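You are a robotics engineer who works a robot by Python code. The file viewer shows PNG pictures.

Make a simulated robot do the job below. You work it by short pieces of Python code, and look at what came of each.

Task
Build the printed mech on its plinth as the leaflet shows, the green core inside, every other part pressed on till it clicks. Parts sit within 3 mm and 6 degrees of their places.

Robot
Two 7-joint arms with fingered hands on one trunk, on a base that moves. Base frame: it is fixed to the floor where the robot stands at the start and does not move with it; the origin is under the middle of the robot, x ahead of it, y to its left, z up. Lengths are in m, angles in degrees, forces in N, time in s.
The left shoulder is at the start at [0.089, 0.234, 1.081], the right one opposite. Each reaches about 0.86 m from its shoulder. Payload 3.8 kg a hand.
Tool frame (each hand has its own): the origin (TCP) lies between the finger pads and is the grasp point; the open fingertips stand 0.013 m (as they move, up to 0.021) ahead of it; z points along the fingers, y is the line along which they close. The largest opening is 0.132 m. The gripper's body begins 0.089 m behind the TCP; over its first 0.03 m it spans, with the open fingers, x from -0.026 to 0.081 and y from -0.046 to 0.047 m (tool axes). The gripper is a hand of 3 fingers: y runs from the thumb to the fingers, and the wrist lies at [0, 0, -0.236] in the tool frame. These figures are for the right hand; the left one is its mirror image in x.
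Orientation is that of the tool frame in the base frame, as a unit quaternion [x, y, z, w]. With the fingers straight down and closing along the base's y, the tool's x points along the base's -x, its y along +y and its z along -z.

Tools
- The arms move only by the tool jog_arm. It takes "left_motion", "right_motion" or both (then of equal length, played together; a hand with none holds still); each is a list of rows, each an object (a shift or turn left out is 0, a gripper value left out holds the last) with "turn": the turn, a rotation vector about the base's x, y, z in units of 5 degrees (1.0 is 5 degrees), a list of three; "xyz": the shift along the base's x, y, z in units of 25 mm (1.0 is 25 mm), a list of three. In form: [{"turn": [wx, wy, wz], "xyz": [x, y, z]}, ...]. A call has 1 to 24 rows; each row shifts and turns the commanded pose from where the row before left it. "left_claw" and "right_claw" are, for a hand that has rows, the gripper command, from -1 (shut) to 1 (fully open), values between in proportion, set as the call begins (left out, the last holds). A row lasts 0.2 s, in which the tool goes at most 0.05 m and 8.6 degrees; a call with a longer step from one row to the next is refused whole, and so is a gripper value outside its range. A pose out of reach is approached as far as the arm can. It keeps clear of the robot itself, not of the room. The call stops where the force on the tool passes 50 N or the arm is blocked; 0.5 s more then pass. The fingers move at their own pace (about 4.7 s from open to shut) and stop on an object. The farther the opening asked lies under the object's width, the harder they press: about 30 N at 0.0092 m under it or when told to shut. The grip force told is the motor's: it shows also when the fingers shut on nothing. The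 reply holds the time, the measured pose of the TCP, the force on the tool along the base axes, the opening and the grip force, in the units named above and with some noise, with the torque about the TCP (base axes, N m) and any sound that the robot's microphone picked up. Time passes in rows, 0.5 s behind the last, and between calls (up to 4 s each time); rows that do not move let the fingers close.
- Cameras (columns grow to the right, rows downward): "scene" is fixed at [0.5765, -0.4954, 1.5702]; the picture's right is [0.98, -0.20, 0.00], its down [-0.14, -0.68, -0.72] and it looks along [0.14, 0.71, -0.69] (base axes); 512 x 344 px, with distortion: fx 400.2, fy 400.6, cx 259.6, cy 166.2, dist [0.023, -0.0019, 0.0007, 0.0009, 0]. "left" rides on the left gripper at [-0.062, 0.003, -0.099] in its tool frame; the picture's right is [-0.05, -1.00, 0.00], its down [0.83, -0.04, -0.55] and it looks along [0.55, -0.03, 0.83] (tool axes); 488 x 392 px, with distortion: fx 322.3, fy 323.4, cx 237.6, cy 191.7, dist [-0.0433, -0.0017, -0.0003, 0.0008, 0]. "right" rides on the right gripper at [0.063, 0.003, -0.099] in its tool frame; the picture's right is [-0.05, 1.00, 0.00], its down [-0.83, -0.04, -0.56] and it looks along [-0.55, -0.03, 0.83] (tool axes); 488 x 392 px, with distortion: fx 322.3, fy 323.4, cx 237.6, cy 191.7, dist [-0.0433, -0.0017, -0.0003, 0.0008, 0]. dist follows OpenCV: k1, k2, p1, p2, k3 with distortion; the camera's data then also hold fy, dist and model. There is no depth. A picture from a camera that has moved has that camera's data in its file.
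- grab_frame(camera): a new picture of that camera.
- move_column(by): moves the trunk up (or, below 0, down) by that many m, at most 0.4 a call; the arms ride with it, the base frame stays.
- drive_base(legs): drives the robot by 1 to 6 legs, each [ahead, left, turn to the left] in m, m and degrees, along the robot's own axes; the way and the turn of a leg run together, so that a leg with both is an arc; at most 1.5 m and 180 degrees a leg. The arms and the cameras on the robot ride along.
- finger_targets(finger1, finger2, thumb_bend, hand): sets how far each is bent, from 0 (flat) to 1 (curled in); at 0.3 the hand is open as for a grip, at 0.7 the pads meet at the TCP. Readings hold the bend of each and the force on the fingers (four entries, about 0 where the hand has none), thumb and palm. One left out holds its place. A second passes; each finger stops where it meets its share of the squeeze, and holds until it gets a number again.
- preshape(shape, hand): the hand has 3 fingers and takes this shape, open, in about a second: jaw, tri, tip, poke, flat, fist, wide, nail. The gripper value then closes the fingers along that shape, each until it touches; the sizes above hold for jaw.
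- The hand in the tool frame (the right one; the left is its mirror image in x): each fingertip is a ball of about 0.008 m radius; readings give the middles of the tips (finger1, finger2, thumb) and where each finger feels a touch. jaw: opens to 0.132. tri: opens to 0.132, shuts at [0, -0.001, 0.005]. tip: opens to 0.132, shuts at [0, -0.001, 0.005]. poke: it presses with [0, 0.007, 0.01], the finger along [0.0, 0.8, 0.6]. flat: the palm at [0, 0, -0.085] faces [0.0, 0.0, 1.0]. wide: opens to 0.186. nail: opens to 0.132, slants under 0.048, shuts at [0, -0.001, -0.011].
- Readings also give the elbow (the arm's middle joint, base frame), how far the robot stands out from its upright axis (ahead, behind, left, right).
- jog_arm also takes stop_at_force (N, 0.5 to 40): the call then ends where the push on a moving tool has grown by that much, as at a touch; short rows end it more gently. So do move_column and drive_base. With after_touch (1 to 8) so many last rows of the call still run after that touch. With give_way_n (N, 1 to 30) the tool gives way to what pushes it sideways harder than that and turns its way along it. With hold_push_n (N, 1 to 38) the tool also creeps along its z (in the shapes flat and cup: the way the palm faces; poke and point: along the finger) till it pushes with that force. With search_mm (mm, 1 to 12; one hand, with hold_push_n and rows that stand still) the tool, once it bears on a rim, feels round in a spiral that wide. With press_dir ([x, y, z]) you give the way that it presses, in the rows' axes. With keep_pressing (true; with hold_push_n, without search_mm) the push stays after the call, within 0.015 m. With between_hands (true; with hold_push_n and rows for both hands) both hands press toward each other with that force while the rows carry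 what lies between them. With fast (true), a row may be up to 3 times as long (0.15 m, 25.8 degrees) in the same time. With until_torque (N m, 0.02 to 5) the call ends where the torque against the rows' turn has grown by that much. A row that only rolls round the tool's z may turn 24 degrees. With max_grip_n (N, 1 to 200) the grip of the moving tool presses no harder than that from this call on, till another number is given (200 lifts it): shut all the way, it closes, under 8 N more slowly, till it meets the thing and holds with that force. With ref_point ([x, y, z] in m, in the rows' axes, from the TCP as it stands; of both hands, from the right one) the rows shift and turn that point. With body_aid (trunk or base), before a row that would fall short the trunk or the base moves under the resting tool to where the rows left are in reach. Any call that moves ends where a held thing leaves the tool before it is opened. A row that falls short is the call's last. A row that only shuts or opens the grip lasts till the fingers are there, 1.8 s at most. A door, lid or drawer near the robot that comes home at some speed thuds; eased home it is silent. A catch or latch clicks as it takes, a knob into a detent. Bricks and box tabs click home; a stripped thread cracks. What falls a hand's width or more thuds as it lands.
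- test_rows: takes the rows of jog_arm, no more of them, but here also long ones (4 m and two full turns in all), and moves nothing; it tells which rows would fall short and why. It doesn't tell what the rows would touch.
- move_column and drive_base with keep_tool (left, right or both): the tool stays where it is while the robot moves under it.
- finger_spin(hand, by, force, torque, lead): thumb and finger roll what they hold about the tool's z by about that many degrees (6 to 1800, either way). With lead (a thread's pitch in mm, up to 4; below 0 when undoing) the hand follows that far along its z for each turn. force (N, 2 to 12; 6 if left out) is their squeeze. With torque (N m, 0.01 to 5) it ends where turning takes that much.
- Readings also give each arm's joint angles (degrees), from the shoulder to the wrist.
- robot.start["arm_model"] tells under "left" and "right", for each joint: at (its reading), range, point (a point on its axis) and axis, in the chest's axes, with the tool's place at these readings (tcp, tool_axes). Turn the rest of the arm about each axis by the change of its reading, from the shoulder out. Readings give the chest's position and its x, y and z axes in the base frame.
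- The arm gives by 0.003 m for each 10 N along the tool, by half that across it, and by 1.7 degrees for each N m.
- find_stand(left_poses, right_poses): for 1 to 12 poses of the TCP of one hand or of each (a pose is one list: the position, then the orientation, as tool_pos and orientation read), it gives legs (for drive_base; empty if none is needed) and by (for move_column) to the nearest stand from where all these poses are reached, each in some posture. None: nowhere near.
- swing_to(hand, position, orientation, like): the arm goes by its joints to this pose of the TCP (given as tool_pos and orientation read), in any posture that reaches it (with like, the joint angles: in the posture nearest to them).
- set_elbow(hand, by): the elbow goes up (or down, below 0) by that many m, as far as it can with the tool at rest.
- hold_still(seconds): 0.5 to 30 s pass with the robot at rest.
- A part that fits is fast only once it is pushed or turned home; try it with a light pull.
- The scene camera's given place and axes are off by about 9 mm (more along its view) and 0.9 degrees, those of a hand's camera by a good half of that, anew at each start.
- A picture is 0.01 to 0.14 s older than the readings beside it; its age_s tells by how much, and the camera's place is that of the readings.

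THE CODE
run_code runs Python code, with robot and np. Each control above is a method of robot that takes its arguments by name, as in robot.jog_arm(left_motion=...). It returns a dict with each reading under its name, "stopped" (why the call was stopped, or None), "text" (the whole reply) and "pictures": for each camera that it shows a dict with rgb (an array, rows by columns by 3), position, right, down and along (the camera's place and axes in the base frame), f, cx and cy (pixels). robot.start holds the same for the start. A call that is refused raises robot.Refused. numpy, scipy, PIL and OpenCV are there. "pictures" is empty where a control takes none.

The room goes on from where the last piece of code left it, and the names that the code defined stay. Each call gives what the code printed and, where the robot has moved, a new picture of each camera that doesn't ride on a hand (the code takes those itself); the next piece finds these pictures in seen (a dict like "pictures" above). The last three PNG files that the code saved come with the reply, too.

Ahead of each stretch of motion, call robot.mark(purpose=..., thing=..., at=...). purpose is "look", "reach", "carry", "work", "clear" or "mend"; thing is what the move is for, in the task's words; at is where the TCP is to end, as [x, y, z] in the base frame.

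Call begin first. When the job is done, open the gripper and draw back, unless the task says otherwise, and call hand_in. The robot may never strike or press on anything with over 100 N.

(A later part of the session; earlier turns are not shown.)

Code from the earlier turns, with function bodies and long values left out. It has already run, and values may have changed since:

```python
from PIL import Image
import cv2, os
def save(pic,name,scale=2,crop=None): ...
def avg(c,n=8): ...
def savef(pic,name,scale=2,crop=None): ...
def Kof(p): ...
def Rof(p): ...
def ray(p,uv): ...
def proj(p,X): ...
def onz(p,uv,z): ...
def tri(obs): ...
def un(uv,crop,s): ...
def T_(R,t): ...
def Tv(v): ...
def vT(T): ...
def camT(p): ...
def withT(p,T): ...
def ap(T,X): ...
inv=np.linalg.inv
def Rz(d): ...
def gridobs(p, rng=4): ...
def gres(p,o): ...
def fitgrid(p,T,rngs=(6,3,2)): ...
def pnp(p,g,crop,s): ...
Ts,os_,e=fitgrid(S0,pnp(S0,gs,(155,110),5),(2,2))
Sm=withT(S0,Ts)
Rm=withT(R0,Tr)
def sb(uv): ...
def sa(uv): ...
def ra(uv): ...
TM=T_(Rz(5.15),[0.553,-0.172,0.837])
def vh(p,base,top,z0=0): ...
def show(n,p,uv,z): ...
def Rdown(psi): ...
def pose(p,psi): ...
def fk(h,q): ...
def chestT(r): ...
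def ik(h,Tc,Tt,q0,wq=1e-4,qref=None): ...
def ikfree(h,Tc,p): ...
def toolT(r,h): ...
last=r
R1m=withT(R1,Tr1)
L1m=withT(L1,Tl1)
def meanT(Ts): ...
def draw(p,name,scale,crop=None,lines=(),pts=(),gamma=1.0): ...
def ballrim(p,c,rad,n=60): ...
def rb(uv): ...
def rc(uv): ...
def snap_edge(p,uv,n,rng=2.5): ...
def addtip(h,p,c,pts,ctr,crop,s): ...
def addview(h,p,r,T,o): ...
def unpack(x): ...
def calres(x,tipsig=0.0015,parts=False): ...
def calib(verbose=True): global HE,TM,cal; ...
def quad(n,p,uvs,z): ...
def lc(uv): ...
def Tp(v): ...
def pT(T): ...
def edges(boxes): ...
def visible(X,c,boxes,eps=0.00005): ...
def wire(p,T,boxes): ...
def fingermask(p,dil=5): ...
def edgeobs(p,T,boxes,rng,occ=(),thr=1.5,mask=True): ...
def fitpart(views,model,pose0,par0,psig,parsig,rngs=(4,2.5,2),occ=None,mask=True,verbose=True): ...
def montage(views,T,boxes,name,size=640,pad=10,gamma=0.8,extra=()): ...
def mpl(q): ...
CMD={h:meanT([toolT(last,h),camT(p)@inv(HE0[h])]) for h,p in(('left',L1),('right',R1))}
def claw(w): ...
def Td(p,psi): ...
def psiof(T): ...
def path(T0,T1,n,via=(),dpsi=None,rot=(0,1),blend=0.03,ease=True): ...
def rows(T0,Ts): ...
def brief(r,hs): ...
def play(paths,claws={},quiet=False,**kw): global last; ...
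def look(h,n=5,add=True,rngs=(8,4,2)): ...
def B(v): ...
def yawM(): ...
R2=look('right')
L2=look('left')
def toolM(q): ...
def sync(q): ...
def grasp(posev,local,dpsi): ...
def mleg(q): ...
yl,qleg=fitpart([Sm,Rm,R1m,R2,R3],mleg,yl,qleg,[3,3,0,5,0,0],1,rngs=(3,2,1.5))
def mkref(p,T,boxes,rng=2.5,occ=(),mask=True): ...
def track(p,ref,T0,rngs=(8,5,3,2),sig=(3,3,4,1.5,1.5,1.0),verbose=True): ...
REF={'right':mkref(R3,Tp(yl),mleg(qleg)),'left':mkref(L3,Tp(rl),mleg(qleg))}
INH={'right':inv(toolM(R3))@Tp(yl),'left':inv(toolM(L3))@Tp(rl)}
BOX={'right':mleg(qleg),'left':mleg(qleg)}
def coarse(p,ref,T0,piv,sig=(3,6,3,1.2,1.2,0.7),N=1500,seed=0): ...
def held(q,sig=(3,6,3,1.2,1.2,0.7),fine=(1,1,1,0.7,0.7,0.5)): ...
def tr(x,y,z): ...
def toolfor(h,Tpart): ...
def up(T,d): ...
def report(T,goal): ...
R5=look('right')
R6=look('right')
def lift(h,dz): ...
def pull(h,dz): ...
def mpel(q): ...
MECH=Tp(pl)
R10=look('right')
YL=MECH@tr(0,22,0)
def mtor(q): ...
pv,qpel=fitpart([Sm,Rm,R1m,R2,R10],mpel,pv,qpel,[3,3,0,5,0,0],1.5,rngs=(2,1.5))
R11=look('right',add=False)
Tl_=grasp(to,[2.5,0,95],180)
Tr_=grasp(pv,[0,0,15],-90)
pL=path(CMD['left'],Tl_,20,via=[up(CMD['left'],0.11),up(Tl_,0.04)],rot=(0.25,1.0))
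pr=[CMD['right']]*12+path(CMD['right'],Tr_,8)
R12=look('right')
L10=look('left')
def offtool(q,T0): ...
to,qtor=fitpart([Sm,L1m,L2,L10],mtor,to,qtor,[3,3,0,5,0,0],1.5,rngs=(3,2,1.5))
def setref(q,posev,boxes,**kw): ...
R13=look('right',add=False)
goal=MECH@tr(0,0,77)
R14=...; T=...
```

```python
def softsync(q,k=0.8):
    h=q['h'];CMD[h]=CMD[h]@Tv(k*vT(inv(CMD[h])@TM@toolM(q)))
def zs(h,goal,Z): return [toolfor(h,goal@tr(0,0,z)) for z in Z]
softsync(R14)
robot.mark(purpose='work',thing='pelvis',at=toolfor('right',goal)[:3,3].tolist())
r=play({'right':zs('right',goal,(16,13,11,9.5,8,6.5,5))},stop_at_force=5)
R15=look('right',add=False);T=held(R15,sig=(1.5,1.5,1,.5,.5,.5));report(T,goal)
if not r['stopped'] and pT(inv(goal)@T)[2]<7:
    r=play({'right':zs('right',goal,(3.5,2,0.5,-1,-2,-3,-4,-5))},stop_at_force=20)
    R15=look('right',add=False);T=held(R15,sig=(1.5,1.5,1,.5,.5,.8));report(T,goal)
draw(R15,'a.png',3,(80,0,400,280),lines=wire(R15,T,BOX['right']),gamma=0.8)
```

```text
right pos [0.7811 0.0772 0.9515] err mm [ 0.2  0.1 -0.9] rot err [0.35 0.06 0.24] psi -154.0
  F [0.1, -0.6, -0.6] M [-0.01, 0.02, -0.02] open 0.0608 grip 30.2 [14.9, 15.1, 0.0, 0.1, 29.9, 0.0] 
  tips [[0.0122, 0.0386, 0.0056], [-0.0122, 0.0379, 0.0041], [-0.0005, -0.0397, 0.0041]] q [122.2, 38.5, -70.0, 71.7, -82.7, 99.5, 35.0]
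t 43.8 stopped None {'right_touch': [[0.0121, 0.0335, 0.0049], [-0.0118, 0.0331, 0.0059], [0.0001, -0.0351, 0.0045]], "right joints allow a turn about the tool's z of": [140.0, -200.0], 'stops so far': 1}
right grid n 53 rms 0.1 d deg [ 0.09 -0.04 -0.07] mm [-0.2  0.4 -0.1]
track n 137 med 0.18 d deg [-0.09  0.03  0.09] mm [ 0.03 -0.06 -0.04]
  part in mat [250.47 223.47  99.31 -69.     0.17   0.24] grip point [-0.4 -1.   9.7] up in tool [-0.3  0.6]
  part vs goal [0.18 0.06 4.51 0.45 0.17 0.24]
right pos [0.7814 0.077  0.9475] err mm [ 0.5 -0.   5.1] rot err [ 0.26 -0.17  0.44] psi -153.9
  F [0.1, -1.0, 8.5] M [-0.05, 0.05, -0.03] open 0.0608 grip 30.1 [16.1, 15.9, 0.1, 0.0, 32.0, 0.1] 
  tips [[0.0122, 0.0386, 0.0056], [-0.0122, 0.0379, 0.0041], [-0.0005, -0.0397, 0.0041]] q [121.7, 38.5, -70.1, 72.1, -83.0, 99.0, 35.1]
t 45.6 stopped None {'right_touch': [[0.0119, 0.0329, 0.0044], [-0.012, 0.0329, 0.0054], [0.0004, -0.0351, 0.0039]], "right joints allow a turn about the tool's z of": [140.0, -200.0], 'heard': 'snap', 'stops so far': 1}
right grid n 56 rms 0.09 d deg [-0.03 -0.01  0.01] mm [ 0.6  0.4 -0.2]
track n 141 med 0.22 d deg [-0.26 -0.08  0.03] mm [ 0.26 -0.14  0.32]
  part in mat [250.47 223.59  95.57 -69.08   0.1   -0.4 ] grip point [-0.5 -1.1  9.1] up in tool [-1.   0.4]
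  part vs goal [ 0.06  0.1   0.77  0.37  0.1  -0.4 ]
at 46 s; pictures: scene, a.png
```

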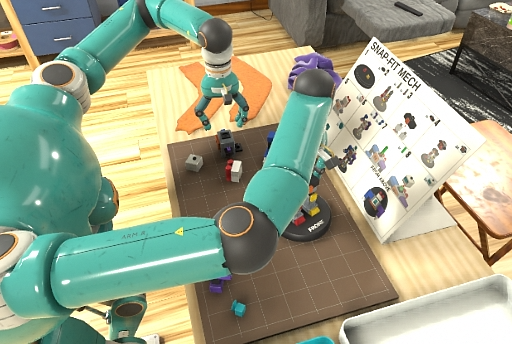

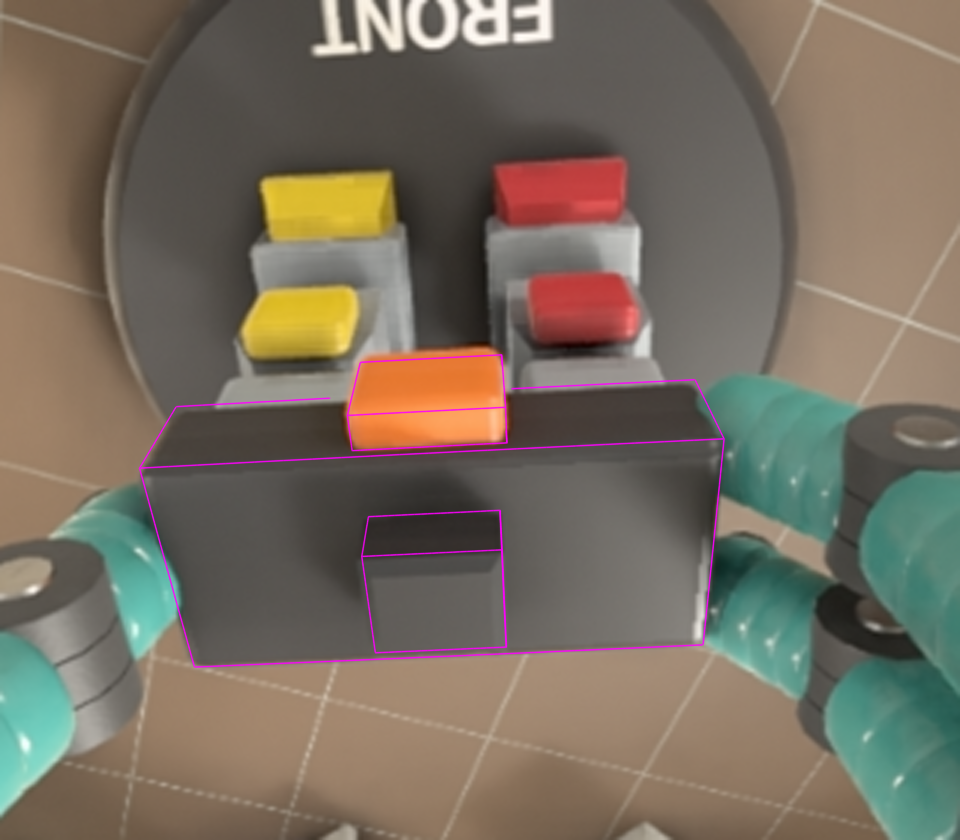

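```python
r=pull('right',0.0066)
R16=look('right',add=False);T=held(R16,sig=(1,1,1,.5,.5,.5));report(T,goal)
if r['right_mean force'][2]<-0.9:
    robot.mark(purpose='clear',thing='pelvis',at=up(CMD['right'],0.04).tolist())
    play({'right':[lift('right',-0.001)]},{'right':claw(0.082)},quiet=True)
    R17=look('right')
    pv2,_=fitpart([R17],mpel,pT(goal),qpel,[1,1,1,2,1,1],0,rngs=(2.5,2,1.5));report(Tp(pv2),goal)
def marm(q,s):
    a,b,z0,z1,ux,uy,uw,f0,f1,fw,fh=q
    return [(-a,a,-b,b,z0,z1),(-ux,ux,s*uy-uw,s*uy+uw,fh,z0),(-f0,f1,s*uy-fw,s*uy+fw,0,fh),(f1,f1+22,s*uy-9,s*uy+9,2,19,0)]
mpur=lambda q:marm(q,1);mblu=lambda q:marm(q,-1)
qarm=np.array([13.5,21,50,66.5,7,10,7,13,35,11,21.])
pu,qarm=fitpart([Sm,Rm],mpur,[40.5,100.3,0,69.5,0,0],qarm,[3,3,0,5,0,0],2,rngs=(3,2,1.5))
montage([Sm,Rm],Tp(pu),mpur(qarm),'a.png',gamma=0.7)
bl,qarb=fitpart([Sm,R14,R15],mblu,[262.7,441.3,0,-120,0,0],qarm,[3,3,0,5,0,0],1,rngs=(3,2,1.5))
montage([Sm,R14,R15],Tp(bl),mblu(qarb),'b.png',size=560,gamma=0.7)
```

```text
right pos [0.7816 0.0771 0.9488] err mm [ 0.7  0.1 -0.2] rot err [0.18 0.15 0.44] psi -153.9
  F [-1.1, -1.5, -2.0] M [-0.05, -0.01, 0.05] open 0.0608 grip 30.1 [16.3, 16.1, 0.0, 0.0, 30.9, 0.0] 
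  tips [[0.0122, 0.0386, 0.0056], [-0.0122, 0.0379, 0.0041], [-0.0005, -0.0397, 0.0041]] q [121.8, 38.4, -70.1, 71.9, -82.9, 99.3, 35.1]
t 46.7 stopped None {'left_mean force': [0.1, -0.1, 0.0], 'right_mean force': [-0.66, -0.94, -1.8], 'right_touch': [[0.0121, 0.0331, 0.0054], [-0.0123, 0.0327, 0.0048], [-0.0003, -0.0353, 0.0043]], "right joints allow a turn about the tool's z of": [140.0, -200.0], 'stops so far': 1}
right grid n 56 rms 0.1 d deg [ 0.05 -0.1  -0.02] mm [0.5 0.4 0.4]
track n 139 med 0.18 d deg [-0.18 -0.12 -0.05] mm [-0.07 -0.07 -0.26]
  part in mat [250.46 223.46  95.71 -69.04  -0.07  -0.54] grip point [-0.5 -1.   9.6] up in tool [-1.1  0.4]
  part vs goal [ 0.19  0.04  0.91  0.41 -0.07 -0.54]
right grid n 58 rms 0.09 d deg [ 0.06 -0.09 -0.05] mm [0.2 0.5 0.5]
n [123] med 0.29 pose [250.85 223.33  95.92 -69.63   0.67  -1.1 ] par [14.9 33.6 16.9  6.9  7.8 25.6 19.3  9.  -0.5 15.3]
  part vs goal [ 0.44  0.36  1.12 -0.18  0.67 -1.1 ]
n [43, 96] med 0.13 pose [39.6  99.66  0.   68.92  0.    0.  ] par [13.8 20.9 52.8 68.1  6.7 11.8  7.9 13.7 33.9 11.7 19.3]
n [35, 112, 119] med 0.26 pose [ 262.44  440.63    0.   -120.25    0.      0.  ] par [13.8 20.7 52.1 67.5  7.3 12.6  7.7 13.3 33.8 11.6 19.6]
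at 48 s; pictures: scene, a.png, b.png
```

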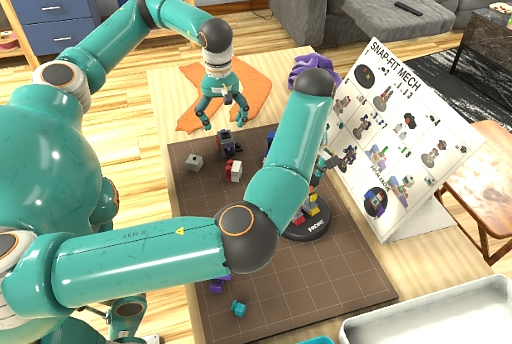

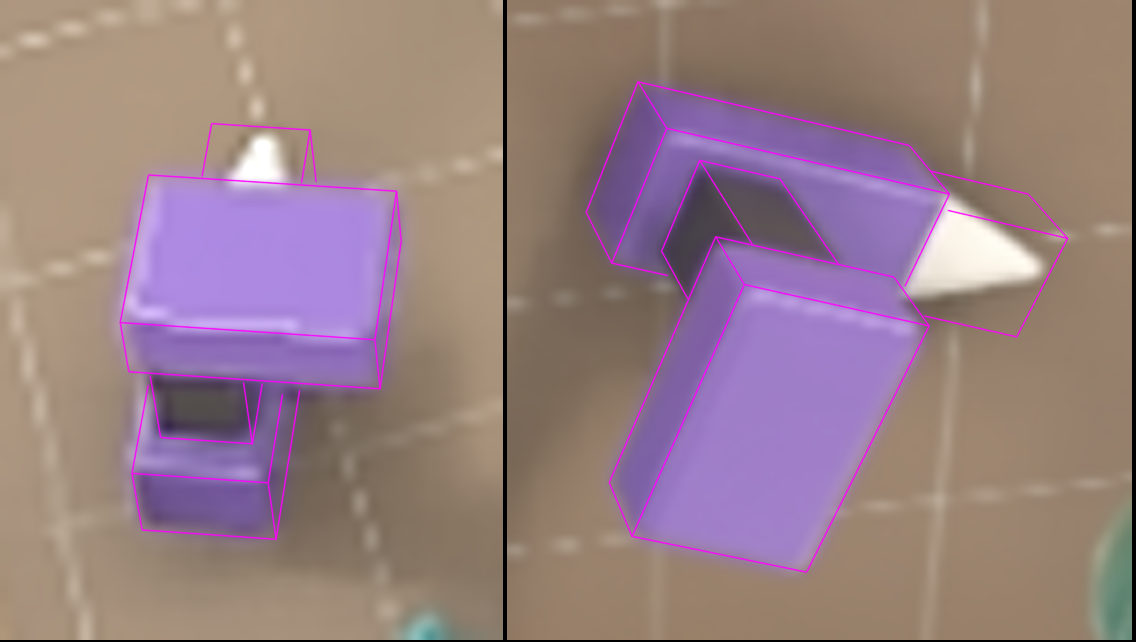

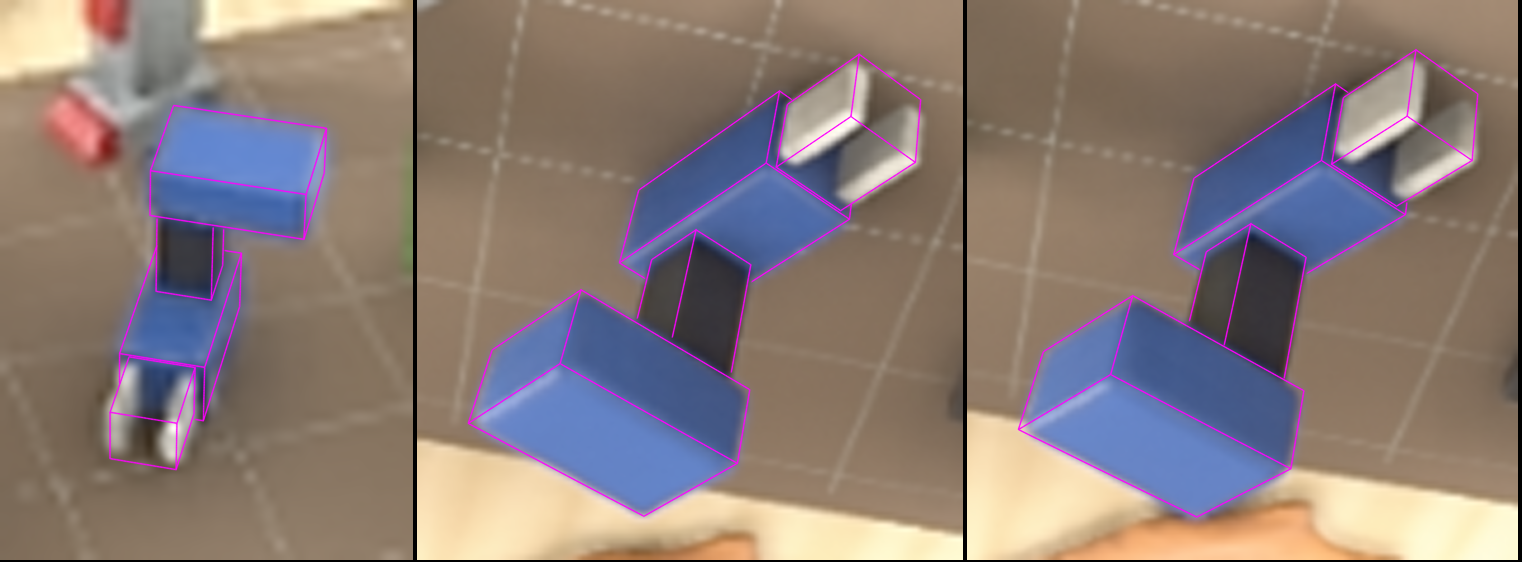

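```python
L11=look('left',add=False);softsync(L11)
Tl_=grasp(to,[2.6,0,41],180);Tr_=grasp(pu,[0,1,102],180)
pr=path(CMD['right'],Tr_,14,via=[up(CMD['right'],0.05),up(Tr_,0.04)],rot=(0.2,1.0))
pL=[CMD['left']]*6+path(CMD['left'],Tl_,8)
tt=robot.test_rows(right_motion=rows(CMD['right'],pr),left_motion=rows(CMD['left'],pL))['text'];print(tt.split('\n')[0])
assert 'every row is in reach' in tt
robot.mark(purpose='reach',thing='torso',at=Tl_[:3,3].tolist())
play({'right':pr,'left':pL},{'left':claw(0.058)})
R18=look('right');L12=look('left');calib(False);offtool(L12,Tl_)
to,qtor=fitpart([Sm,L1m,L2,L10,L12,R14],mtor,to,qtor,[3,3,0,5,0,0],1.5,rngs=(2.5,2,1.5))
pu,qarm=fitpart([Sm,Rm,R18],mpur,pu,qarm,[3,3,0,5,0,0],1,rngs=(3,2,1.5))
draw(L12,'a.png',2.5,lines=wire(L12,Tp(to),mtor(qtor)),gamma=0.7)
draw(R18,'b.png',2.5,lines=wire(R18,Tp(pu),mpur(qarm)),gamma=0.8)
```

```text
left grid n 25 rms 0.08 d deg [-0.16 -0.09 -0.  ] mm [-0.5 -0.9  0.3]
every row is in reach
right pos [ 0.583  -0.0662  0.9396] err mm [ 0.7 -0.5 -0.3] rot err [0.18 0.44 0.32] psi -105.5
  F [-0.2, 0.1, 0.3] M [0.02, -0.02, 0.01] open 0.0804 grip 0.1 [0.0, 0.1, 0.0, 0.0, 0.0, 0.0] 
  tips [[0.0118, 0.0494, 0.0047], [-0.0128, 0.0479, 0.0048], [0.0004, -0.05, 0.004]] q [112.9, 76.3, -62.0, 131.7, -71.4, 94.4, 8.6]
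left pos [0.6449 0.3354 0.8792] err mm [ 0.5 -0.6  0.3] rot err [-0.01  0.16 -0.25] psi 3.6
  F [0.1, -0.3, -0.2] M [0.02, -0.01, 0.0] open 0.057 grip 0.0 [0.1, 0.0, 0.0, 0.0, 0.0, 0.0] 
  tips [[-0.0117, 0.0367, 0.0049], [0.0117, 0.0363, 0.0053], [0.0001, -0.0375, 0.0039]] q [100.7, 82.0, -64.1, 123.3, -82.4, 89.7, -110.6]
t 50.8 stopped None {"left joints allow a turn about the tool's z of": [60.0, -280.0], "right joints allow a turn about the tool's z of": [160.0, -180.0], 'stops so far': 1}
right grid n 30 rms 0.07 d deg [0.09 0.03 0.06] mm [-0.1 -0.5 -0.3]
left grid n 9 rms 0.04 d deg [-0.04 -0.12 -0.06] mm [0.  0.  0.6]
left off in tool (deg, mm) [-0.07  0.09  0.22 -0.76  0.26  0.54]
n [51, 198, 206, 287, 335, 138] med 0.29 pose [139.19 493.9    0.   178.55   0.     0.  ] par [18.4 26.7 53.1 24.7 19.4 24.2 46.6 10.2 48.  26.3 33.1 38.9  6.1  3.7  8.1 41.7 13.8  0.2  6.2 30.9  6.9  4.2 12.2]
n [43, 98, 90] med 0.13 pose [39.6  99.46  0.   68.68  0.    0.  ] par [14.  20.9 53.  68.3  6.8 12.2  7.8 13.8 33.8 11.6 19.9]
at 51 s; pictures: scene, a.png, b.png
```

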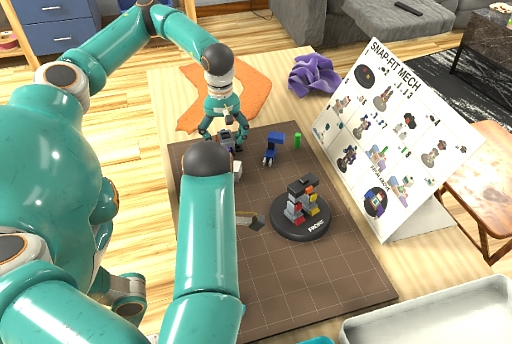

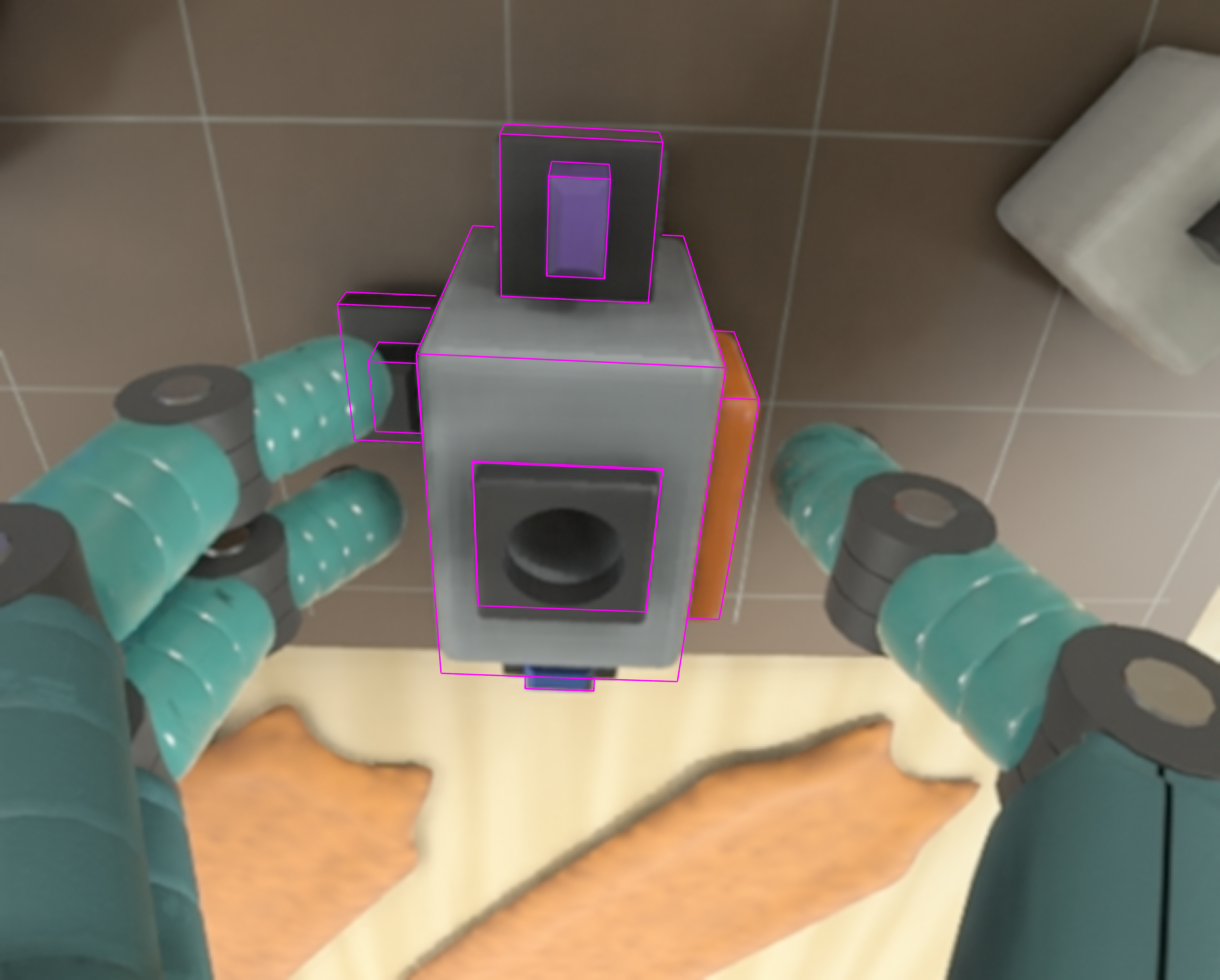

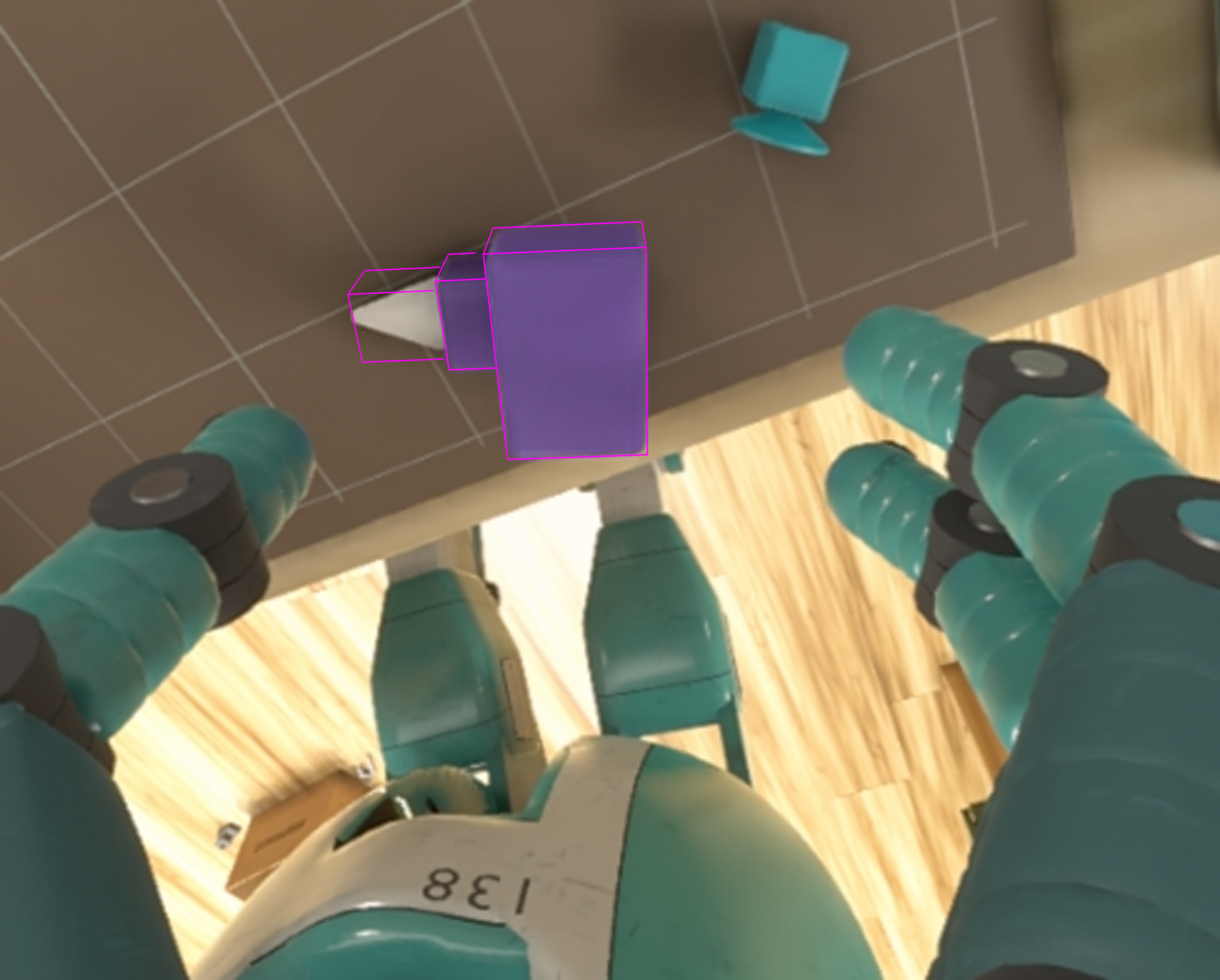

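```python
_mt=mtor
def mtor(q):
    b=_mt(q[:-1]);b[-1]=b[-1][:5]+(q[-1],);return b
qt=np.r_[qtor,56];qt[2]=51.5;qt[-2]=11.7
to,qtor=fitpart([Sm,L1m,L2,L10,L12,R14],mtor,to,qt,[3,3,0,5,0,0],1.5,rngs=(2.5,2,1.5))
montage([Sm,R14,L12],Tp(to),mtor(qtor),'c.png',size=600,gamma=0.6)
setref(L12,to,mtor(qtor))
play({'left':[CMD['left']]},{'left':-1})
L13=look('left',add=False);T=held(L13,sig=(3,4,2,1,1.2,0.7))
goal=MECH@tr(0,0,95.5)
if 0.034<last['left_opening']<0.046 and abs(pT(T)[4:]).max()<8:
    T1=toolfor('left',goal@tr(0,0,20))
    robot.mark(purpose='carry',thing='torso',at=toolfor('left',goal)[:3,3].tolist())
    a=CMD['left'][:3,3];b=T1[:3,3];mid=a+(b-a)*0.35;mid[2]=b[2]+0.015
    play({'left':path(CMD['left'],T1,21,via=[up(CMD['left'],0.07),mid,up(T1,0.016)],rot=(0.14,0.92))})
    L14=look('left');T=held(L14,sig=(2,2,1.5,.6,.6,.6));report(T,goal)
    PV=MECH@tr(0,0,78)
    draw(L14,'a.png',2.5,lines=wire(L14,T,BOX['left'])+wire(L14,PV,mpel(qpel))+wire(L14,YL,mleg(qleg)),gamma=0.8)
```

```text
n [48, 199, 206, 297, 337, 138] med 0.31 pose [139.19 493.89   0.   178.55   0.     0.  ] par [18.8 26.8 50.7 24.7 19.4 24.4 46.6 10.2 48.  26.3 33.2 38.9  6.1  3.7  8.  41.8 13.8  0.3  6.3 30.9  6.9  4.2 11.8 56.2]
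ref pts 340
left pos [0.6448 0.3355 0.8793] err mm [ 0.4 -0.5  0.4] rot err [ 0.16  0.01 -0.09] psi 3.7
  F [0.9, 0.0, -0.2] M [-0.01, -0.05, -0.02] open 0.038 grip 30.2 [14.1, 15.0, 0.1, 0.0, 29.2, 0.0] 
  tips [[-0.0117, 0.0276, 0.0053], [0.0125, 0.0272, 0.0057], [-0.0003, -0.0276, 0.004]] q [100.7, 82.0, -64.1, 123.3, -82.4, 89.7, -110.6]
t 52.3 stopped None {'left_mean force': [-0.02, -0.05, 0.0], 'left_touch': [[-0.0122, 0.0222, 0.0045], [0.0111, 0.0221, 0.0055], [0.0002, -0.0212, 0.0042]], 'right_mean force': [-0.05, 0.11, -0.16], "left joints allow a turn about the tool's z of": [60.0, -280.0], 'stops so far': 1}
left grid n 10 rms 0.01 d deg [ 0.17 -0.03  0.07] mm [-0.3  0.5  0.7]
track n 305 med 0.19 d deg [-0.02  0.34 -0.06] mm [-0.23  0.05  0.26]
  part in mat [139.25 493.99   0.5  178.83  -0.11  -0.63] grip point [ 2.5  0.7 34.9] up in tool [0.  0.7]
left pos [0.7831 0.0742 1.0117] err mm [-0.6 -0.8  0.4] rot err [-0.19 -0.23 -0.27] psi 115.1
  F [-0.5, 0.1, -1.5] M [-0.01, 0.01, 0.02] open 0.038 grip 30.1 [14.2, 15.1, 0.0, 0.1, 29.3, 0.0] 
  tips [[-0.0117, 0.0276, 0.0053], [0.0125, 0.0272, 0.0057], [-0.0003, -0.0276, 0.004]] q [134.8, 29.1, -78.7, 55.9, -73.9, 100.2, -7.3]
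t 56.9 stopped None {'left_touch': [[-0.0123, 0.0218, 0.0051], [0.0111, 0.0222, 0.0041], [-0.0002, -0.0223, 0.0034]], "left joints allow a turn about the tool's z of": [160.0, -180.0], 'stops so far': 1}
left grid n 62 rms 0.08 d deg [ 0.02 -0.01 -0.02] mm [ 0.2 -0.6 -0.1]
track n 297 med 0.29 d deg [ 0.16  0.48 -0.08] mm [-0.2   0.19  0.11]
  part in mat [250.55 223.37 133.   -69.72  -0.06  -0.13] grip point [ 2.4  0.8 34.9] up in tool [-0.2  0.6]
  part vs goal [ 0.3   0.1  19.7  -0.27 -0.06 -0.13]
at 57 s; pictures: scene, c.png, a.png
```

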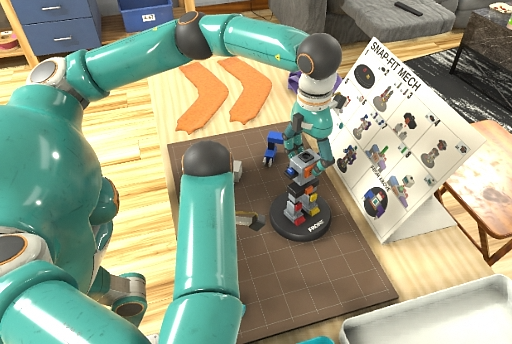

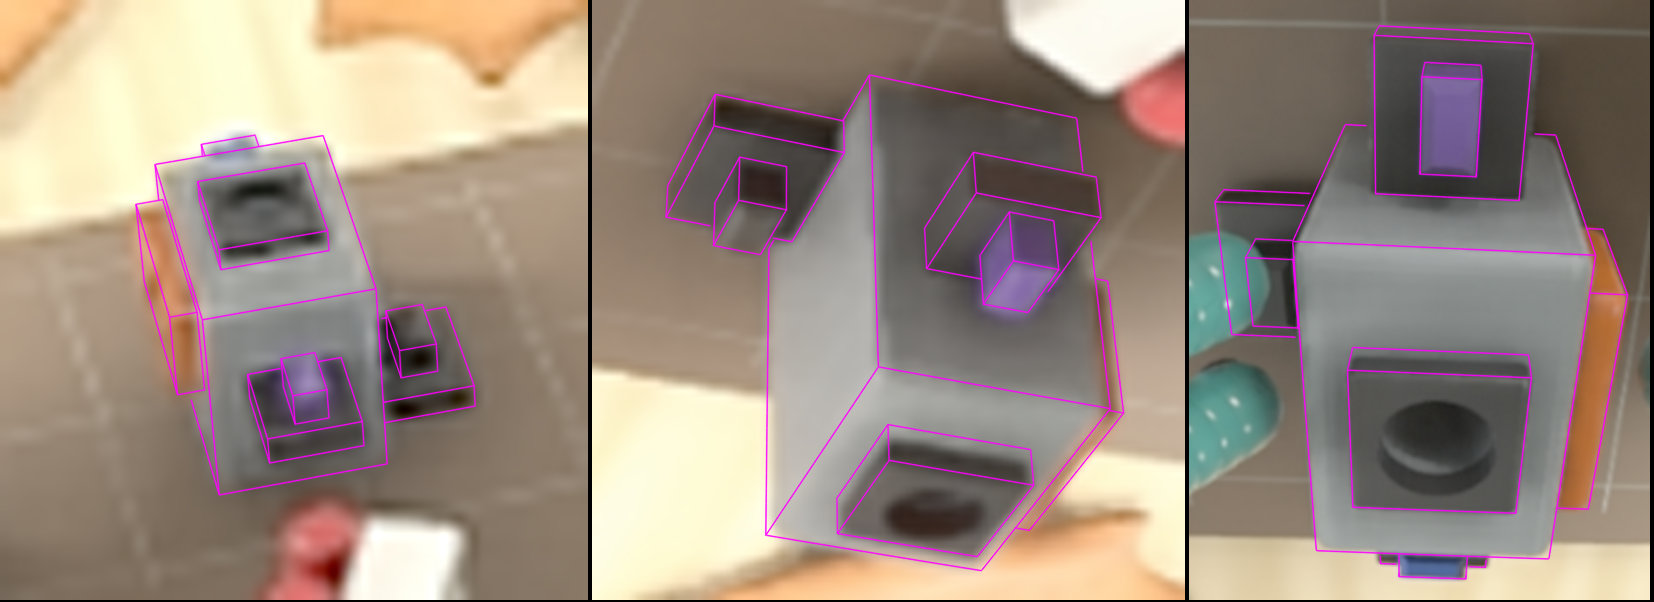

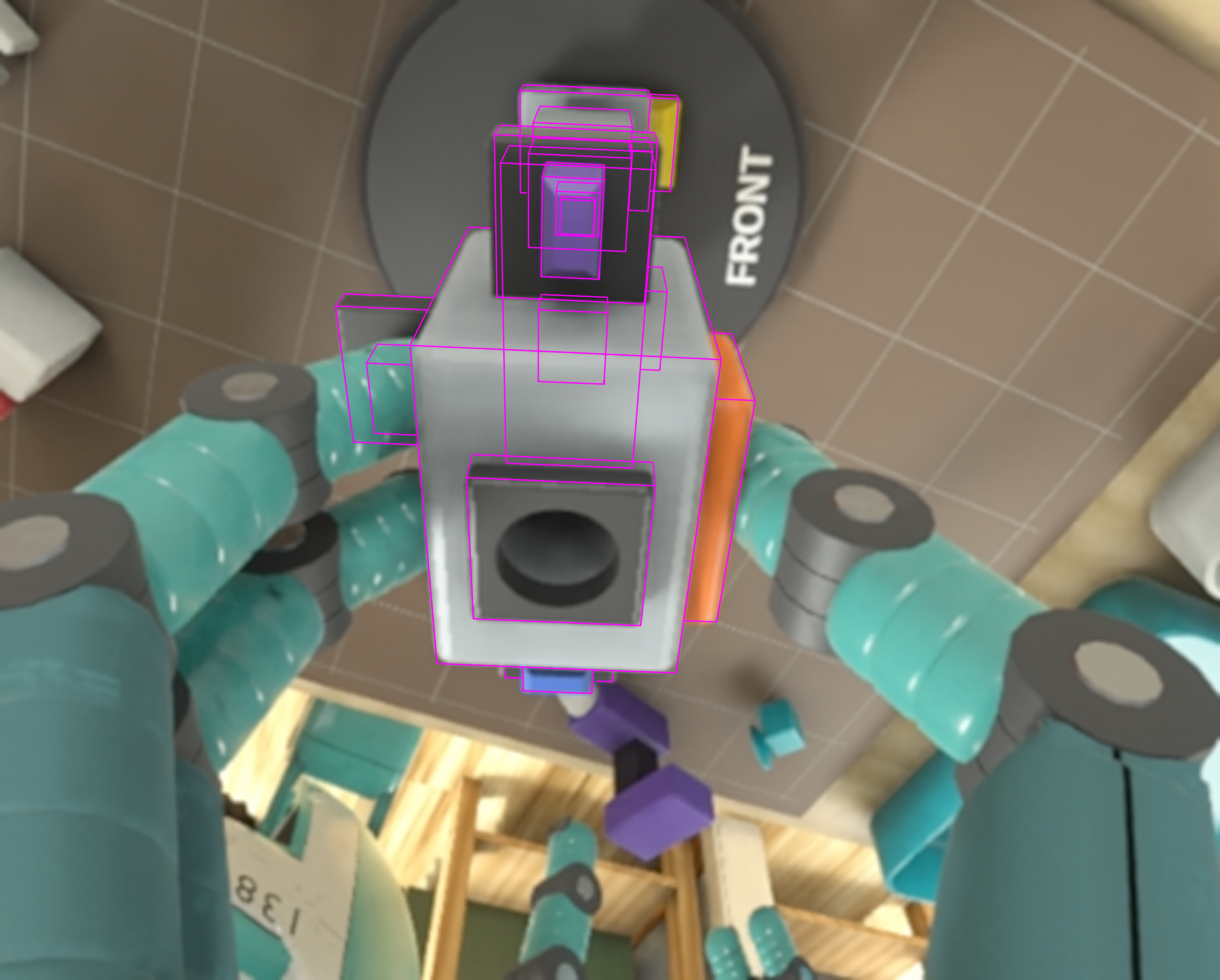

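```python
def seat(q,goal,thing,Z1=(16,13,11,9.5,8,6.5,5),Z2=(3.5,2,0.5,-1,-2,-3,-4,-5),f1=5,f2=18):
    h=q['h'];softsync(q)
    robot.mark(purpose='work',thing=thing,at=toolfor(h,goal)[:3,3].tolist())
    r=play({h:zs(h,goal,Z1)},stop_at_force=f1)
    q=look(h,add=False);T=held(q,sig=(1.5,1.5,1,.5,.5,.5));report(T,goal)
    if r['stopped'] or pT(inv(goal)@T)[2]>Z1[-1]+1.6 or r[h+'_wrist_force'][2]>2.5: return q,T,False
    r=play({h:[lift(h,(z-Z1[-1])/1000) for z in Z2]},stop_at_force=f2)
    q=look(h,add=False);T=held(q,sig=(1.5,1.5,1,.5,.5,.8));report(T,goal)
    return q,T,'snap' in str(r.get('heard')) and not r['stopped']
L15,T,ok=seat(L14,goal,'torso');print(ok)
if ok:
    pull('left',0.0066);L16=look('left',add=False);T=held(L16,sig=(1,1,1,.5,.5,.5));report(T,goal)
S1=withT(avg('scene',6),Ts)
draw(S1,'a.png',7,(255,130,350,245),lines=wire(S1,goal,BOX['left']),gamma=0.9)
```

```text
left pos [0.7837 0.0752 0.9965] err mm [0.  0.1 0.2] rot err [-0.33 -0.04  0.31] psi 115.7
  F [0.0, -0.4, -1.5] M [-0.05, -0.01, -0.02] open 0.0379 grip 29.7 [14.1, 14.8, 0.0, 0.0, 29.5, 0.1] 
  tips [[-0.0117, 0.0276, 0.0053], [0.0125, 0.0272, 0.0057], [-0.0003, -0.0276, 0.004]] q [133.4, 29.7, -79.0, 58.0, -74.4, 98.7, -5.8]
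t 58.7 stopped None {'left_touch': [[-0.0129, 0.0221, 0.0049], [0.0114, 0.0219, 0.0052], [-0.0006, -0.0225, 0.0041]], "left joints allow a turn about the tool's z of": [160.0, -180.0], 'stops so far': 1}
left grid n 67 rms 0.11 d deg [ 0.08 -0.06  0.03] mm [0.3 0.2 0.2]
track n 290 med 0.24 d deg [ 0.14  0.37 -0.07] mm [-0.15  0.16  0.03]
  part in mat [250.16 223.41 118.05 -69.21  -0.19  -0.33] grip point [ 2.4  0.8 35. ] up in tool [-0.3  0.8]
  part vs goal [ 0.12 -0.25  4.75  0.25 -0.19 -0.33]
left pos [0.7828 0.0742 0.9925] err mm [-0.9 -0.9  6.2] rot err [-0.28 -0.26  0.31] psi 115.7
  F [4.0, 0.0, 10.0] M [0.0, -0.04, -0.01] open 0.0382 grip 29.5 [14.3, 15.8, 0.1, 0.0, 32.3, 0.0] 
  tips [[-0.0117, 0.0276, 0.0053], [0.0125, 0.0272, 0.0057], [-0.0003, -0.0276, 0.004]] q [132.9, 29.9, -79.0, 58.9, -74.7, 98.1, -5.4]
t 60.5 stopped None {'left_touch': [[-0.0123, 0.0217, 0.0047], [0.0105, 0.0225, 0.0044], [-0.0001, -0.0221, 0.004]], "left joints allow a turn about the tool's z of": [160.0, -180.0], 'heard': 'snap', 'stops so far': 1}
left grid n 67 rms 0.11 d deg [ 0.03 -0.05  0.09] mm [ 0.9 -1.  -0.2]
track n 297 med 0.26 d deg [ 0.17  0.41 -0.08] mm [-0.16  0.31  0.37]
  part in mat [250.34 223.2  114.46 -69.34  -0.06  -0.27] grip point [ 2.3  0.7 34.4] up in tool [-0.4  0.6]
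  part vs goal [ 0.39 -0.16  1.16  0.11 -0.06 -0.27]
True
left pos [0.7828 0.0743 0.993 ] err mm [-0.9 -0.8  0.1] rot err [-0.19 -0.12  0.2 ] psi 115.5
  F [1.7, -1.4, -1.1] M [0.01, -0.05, -0.02] open 0.0382 grip 30.0 [14.2, 15.1, 0.0, 0.0, 31.6, 0.0] 
  tips [[-0.0117, 0.0276, 0.0053], [0.0119, 0.0257, 0.0051], [-0.0003, -0.0276, 0.004]] q [133.0, 29.8, -79.0, 58.7, -74.6, 98.3, -5.4]
t 61.7 stopped None {'left_mean force': [2.5, -1.34, -0.72], 'left_touch': [[-0.0123, 0.0218, 0.0049], [0.0112, 0.0217, 0.0043], [0.0, -0.0217, 0.0043]], 'right_mean force': [-0.02, -0.15, -0.27], "left joints allow a turn about the tool's z of": [160.0, -180.0], 'stops so far': 1}
left grid n 66 rms 0.1 d deg [0.09 0.02 0.01] mm [ 0.3 -0.6  0. ]
track n 297 med 0.26 d deg [0.24 0.13 0.01] mm [ 0.04  0.08 -0.26]
  part in mat [250.3  223.22 114.46 -69.29  -0.08  -0.2 ] grip point [ 2.2  0.7 34.9] up in tool [-0.3  0.6]
  part vs goal [ 0.35 -0.19  1.16  0.16 -0.08 -0.2 ]
at 62 s; pictures: scene, a.png
```

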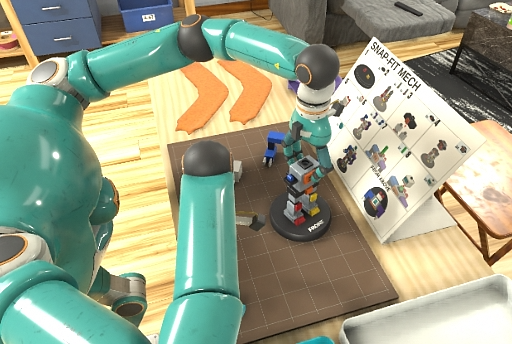

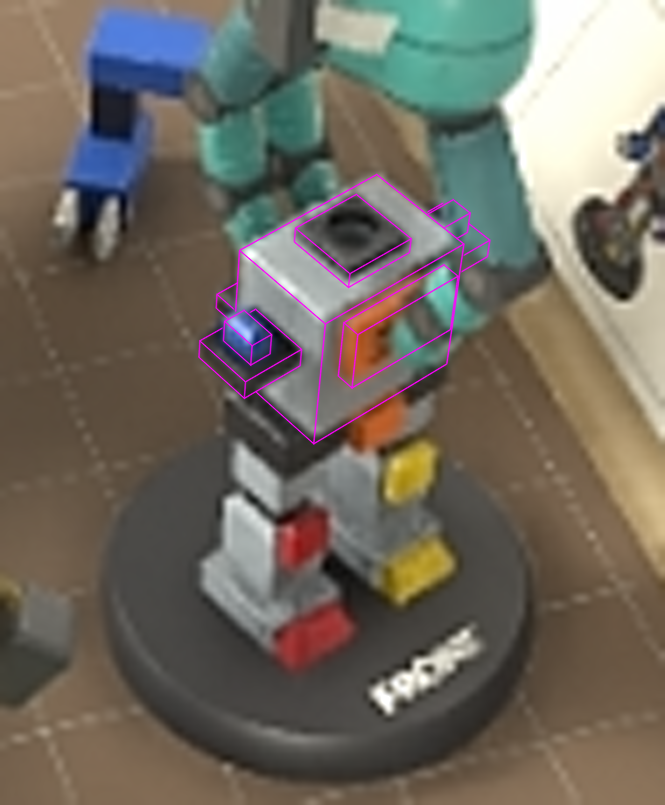

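```python
r=pull('left',0.0013)
L17=look('left',add=False);T=held(L17,sig=(1,1,1,.5,.5,.5));report(T,goal)
if r['left_mean force'][2]<-1.8:
    robot.mark(purpose='clear',thing='torso',at=up(CMD['left'],0.04).tolist())
    play({'left':[lift('left',-0.0013)]},{'left':claw(0.060)},quiet=True)
    L18=look('left')
    to2,_=fitpart([L18,S1],mtor,pT(T),qtor,[1,1,1,2,1,1],0,rngs=(2,1.5));report(Tp(to2),goal)
def mpack(q):
    a,b,h=q
    return [(-a,a,-b,b,0,h),(-a-14,-a,-17.5,17.5,0,h,0)]
bp,qbp=fitpart([Sm,L1m,R14,R15],mpack,[141.6,390.1,0,-27.7,0,0],[9.5,19.7,38],[3,3,0,5,0,0],1.5,rngs=(2.5,2,1.5))
print(tri([(Sm,sa((465,577))),(L1m,lc((1143,538))),(R14,un((778,773),(0,0),2.5))]),tri([(Sm,sa((484,530))),(L1m,lc((1016,474))),(R14,un((732,798),(0,0),2.5))]))
for o in ([(Sm,sa((465,577))),(L1m,lc((1143,538))),(R14,un((778,773),(0,0),2.5))],[(Sm,sa((484,530))),(L1m,lc((1016,474))),(R14,un((732,798),(0,0),2.5))]): print(ap(inv(Tp(bp)),tri(o)[0])*1000)
montage([Sm,L1m,R15],Tp(bp),mpack(qbp),'a.png',size=520,gamma=0.7)
# leaflet plane
c1=tri([(Sm,(383,242.5)),(R1m,un((685,586),(0,0),2.5)),(R2,un((446,661),(0,0),2.5)),(R10,un((498,857),(0,0),2.5))]);print(c1)
d1=tri([(Sm,un((1103,459),(155,110),5)),(R1m,un((848,645),(0,0),2.5)),(R2,un((579,865),(0,0),2.5))]);print(d1)
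d2=tri([(Sm,un((1231,392),(155,110),5)),(R1m,un((823,780),(0,0),2.5))]);print(d2)
e1=onz(Sm,(310.5,128.5),c1[0][2])[0];ex=(c1[0]-e1);print(np.linalg.norm(ex));ex/=np.linalg.norm(ex);ey=d2[0]-c1[0];ey-=ex*(ey@ex);ey/=np.linalg.norm(ey);print(ex,ey)
def rect(p,c,half=0.06,n=800):
    g=(np.arange(n)+.5)/n*2*half-half;X=c+g[None,:,None]*ex-g[:,None,None]*ey;u=proj(p,X.reshape(-1,3)).reshape(n,n,2).astype(np.float32)
    return np.clip(cv2.remap(np.asarray(p['rgb'],np.float32),u[...,0],u[...,1],cv2.INTER_CUBIC),0,255).astype(np.uint8)
Image.fromarray(np.concatenate([rect(R1m,d1[0]),rect(R2,d1[0])],1)).save('b.png')
Image.fromarray(np.concatenate([rect(R5,d1[0]),rect(R6,d1[0])],1)).save('c.png')
```

```text
left pos [0.784  0.0748 0.9927] err mm [ 0.3 -0.3 -1.5] rot err [-0.22 -0.01  0.09] psi 115.4
  F [0.0, -1.4, -5.8] M [0.01, 0.0, 0.0] open 0.0382 grip 29.8 [15.1, 14.9, 0.0, 0.1, 30.6, 0.1] 
  tips [[-0.0117, 0.0276, 0.0053], [0.012, 0.027, 0.0053], [-0.0003, -0.0276, 0.004]] q [133.1, 29.7, -79.0, 58.3, -74.5, 98.4, -5.7]
t 62.8 stopped None {'left_mean force': [0.57, -0.54, -4.63], 'left_touch': [[-0.0126, 0.0213, 0.0057], [0.0108, 0.0229, 0.0056], [0.0006, -0.0219, 0.0051]], 'right_mean force': [0.3, 0.21, 0.05], "left joints allow a turn about the tool's z of": [160.0, -180.0], 'stops so far': 1}
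left grid n 67 rms 0.1 d deg [ 0.04  0.05 -0.03] mm [ 0.3 -0.1  0.1]
track n 296 med 0.26 d deg [ 0.15  0.3  -0.08] mm [-0.12  0.1  -0.09]
  part in mat [250.34 223.23 114.49 -69.32  -0.18  -0.  ] grip point [ 2.2  0.8 35.1] up in tool [-0.3  0.5]
  part vs goal [ 0.36 -0.15  1.19  0.14 -0.18 -0.  ]
left grid n 66 rms 0.11 d deg [ 0.01 -0.04  0.05] mm [ 0.8  0.3 -0.4]
n [291, 39] med 0.28 pose [250.31 223.68 114.42 -69.41  -0.17   0.58] par [18.8 26.8 50.7 24.7 19.4 24.4 46.6 10.2 48.  26.3 33.2 38.9  6.1  3.7  8.  41.8 13.8  0.3  6.3 30.9  6.9  4.2 11.8 56.2]
  part vs goal [-0.08 -0.02  1.12  0.04 -0.17  0.58]
n [15, 47, 57, 61] med 0.29 pose [141.38 390.45   0.   -26.01   0.     0.  ] par [ 9.9 19.8 37.2]
(array([0.1209, 0.3884, 0.0399]), [array([0.1, 0.3]), array([-0.1,  0.3]), array([-0.3,  0.7])]) (array([0.1313, 0.408 , 0.0395]), [array([-0. ,  0.2]), array([ 0.1, -0.1]), array([-0.2,  0.6])])
[-17.515  -10.788   39.9461]
[-16.7517  11.3626  39.5426]
(array([ 0.3991,  0.1031, -0.0063]), [array([-0.5,  1. ]), array([0.7, 0.3]), array([-0.9,  1.4]), array([0.3, 0.2])])
(array([0.4181, 0.1877, 0.0348]), [array([-0. , -0.2]), array([-0.2, -0.3]), array([-0.3,  0. ])])
(array([0.4504, 0.1605, 0.0971]), [array([-0. ,  0.1]), array([0.1, 0.1])])
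0.4185301828267767
[ 0.0037 -1.      0.    ] [0.4463 0.0016 0.8949]
at 64 s; pictures: scene, a.png, b.png, c.png
```

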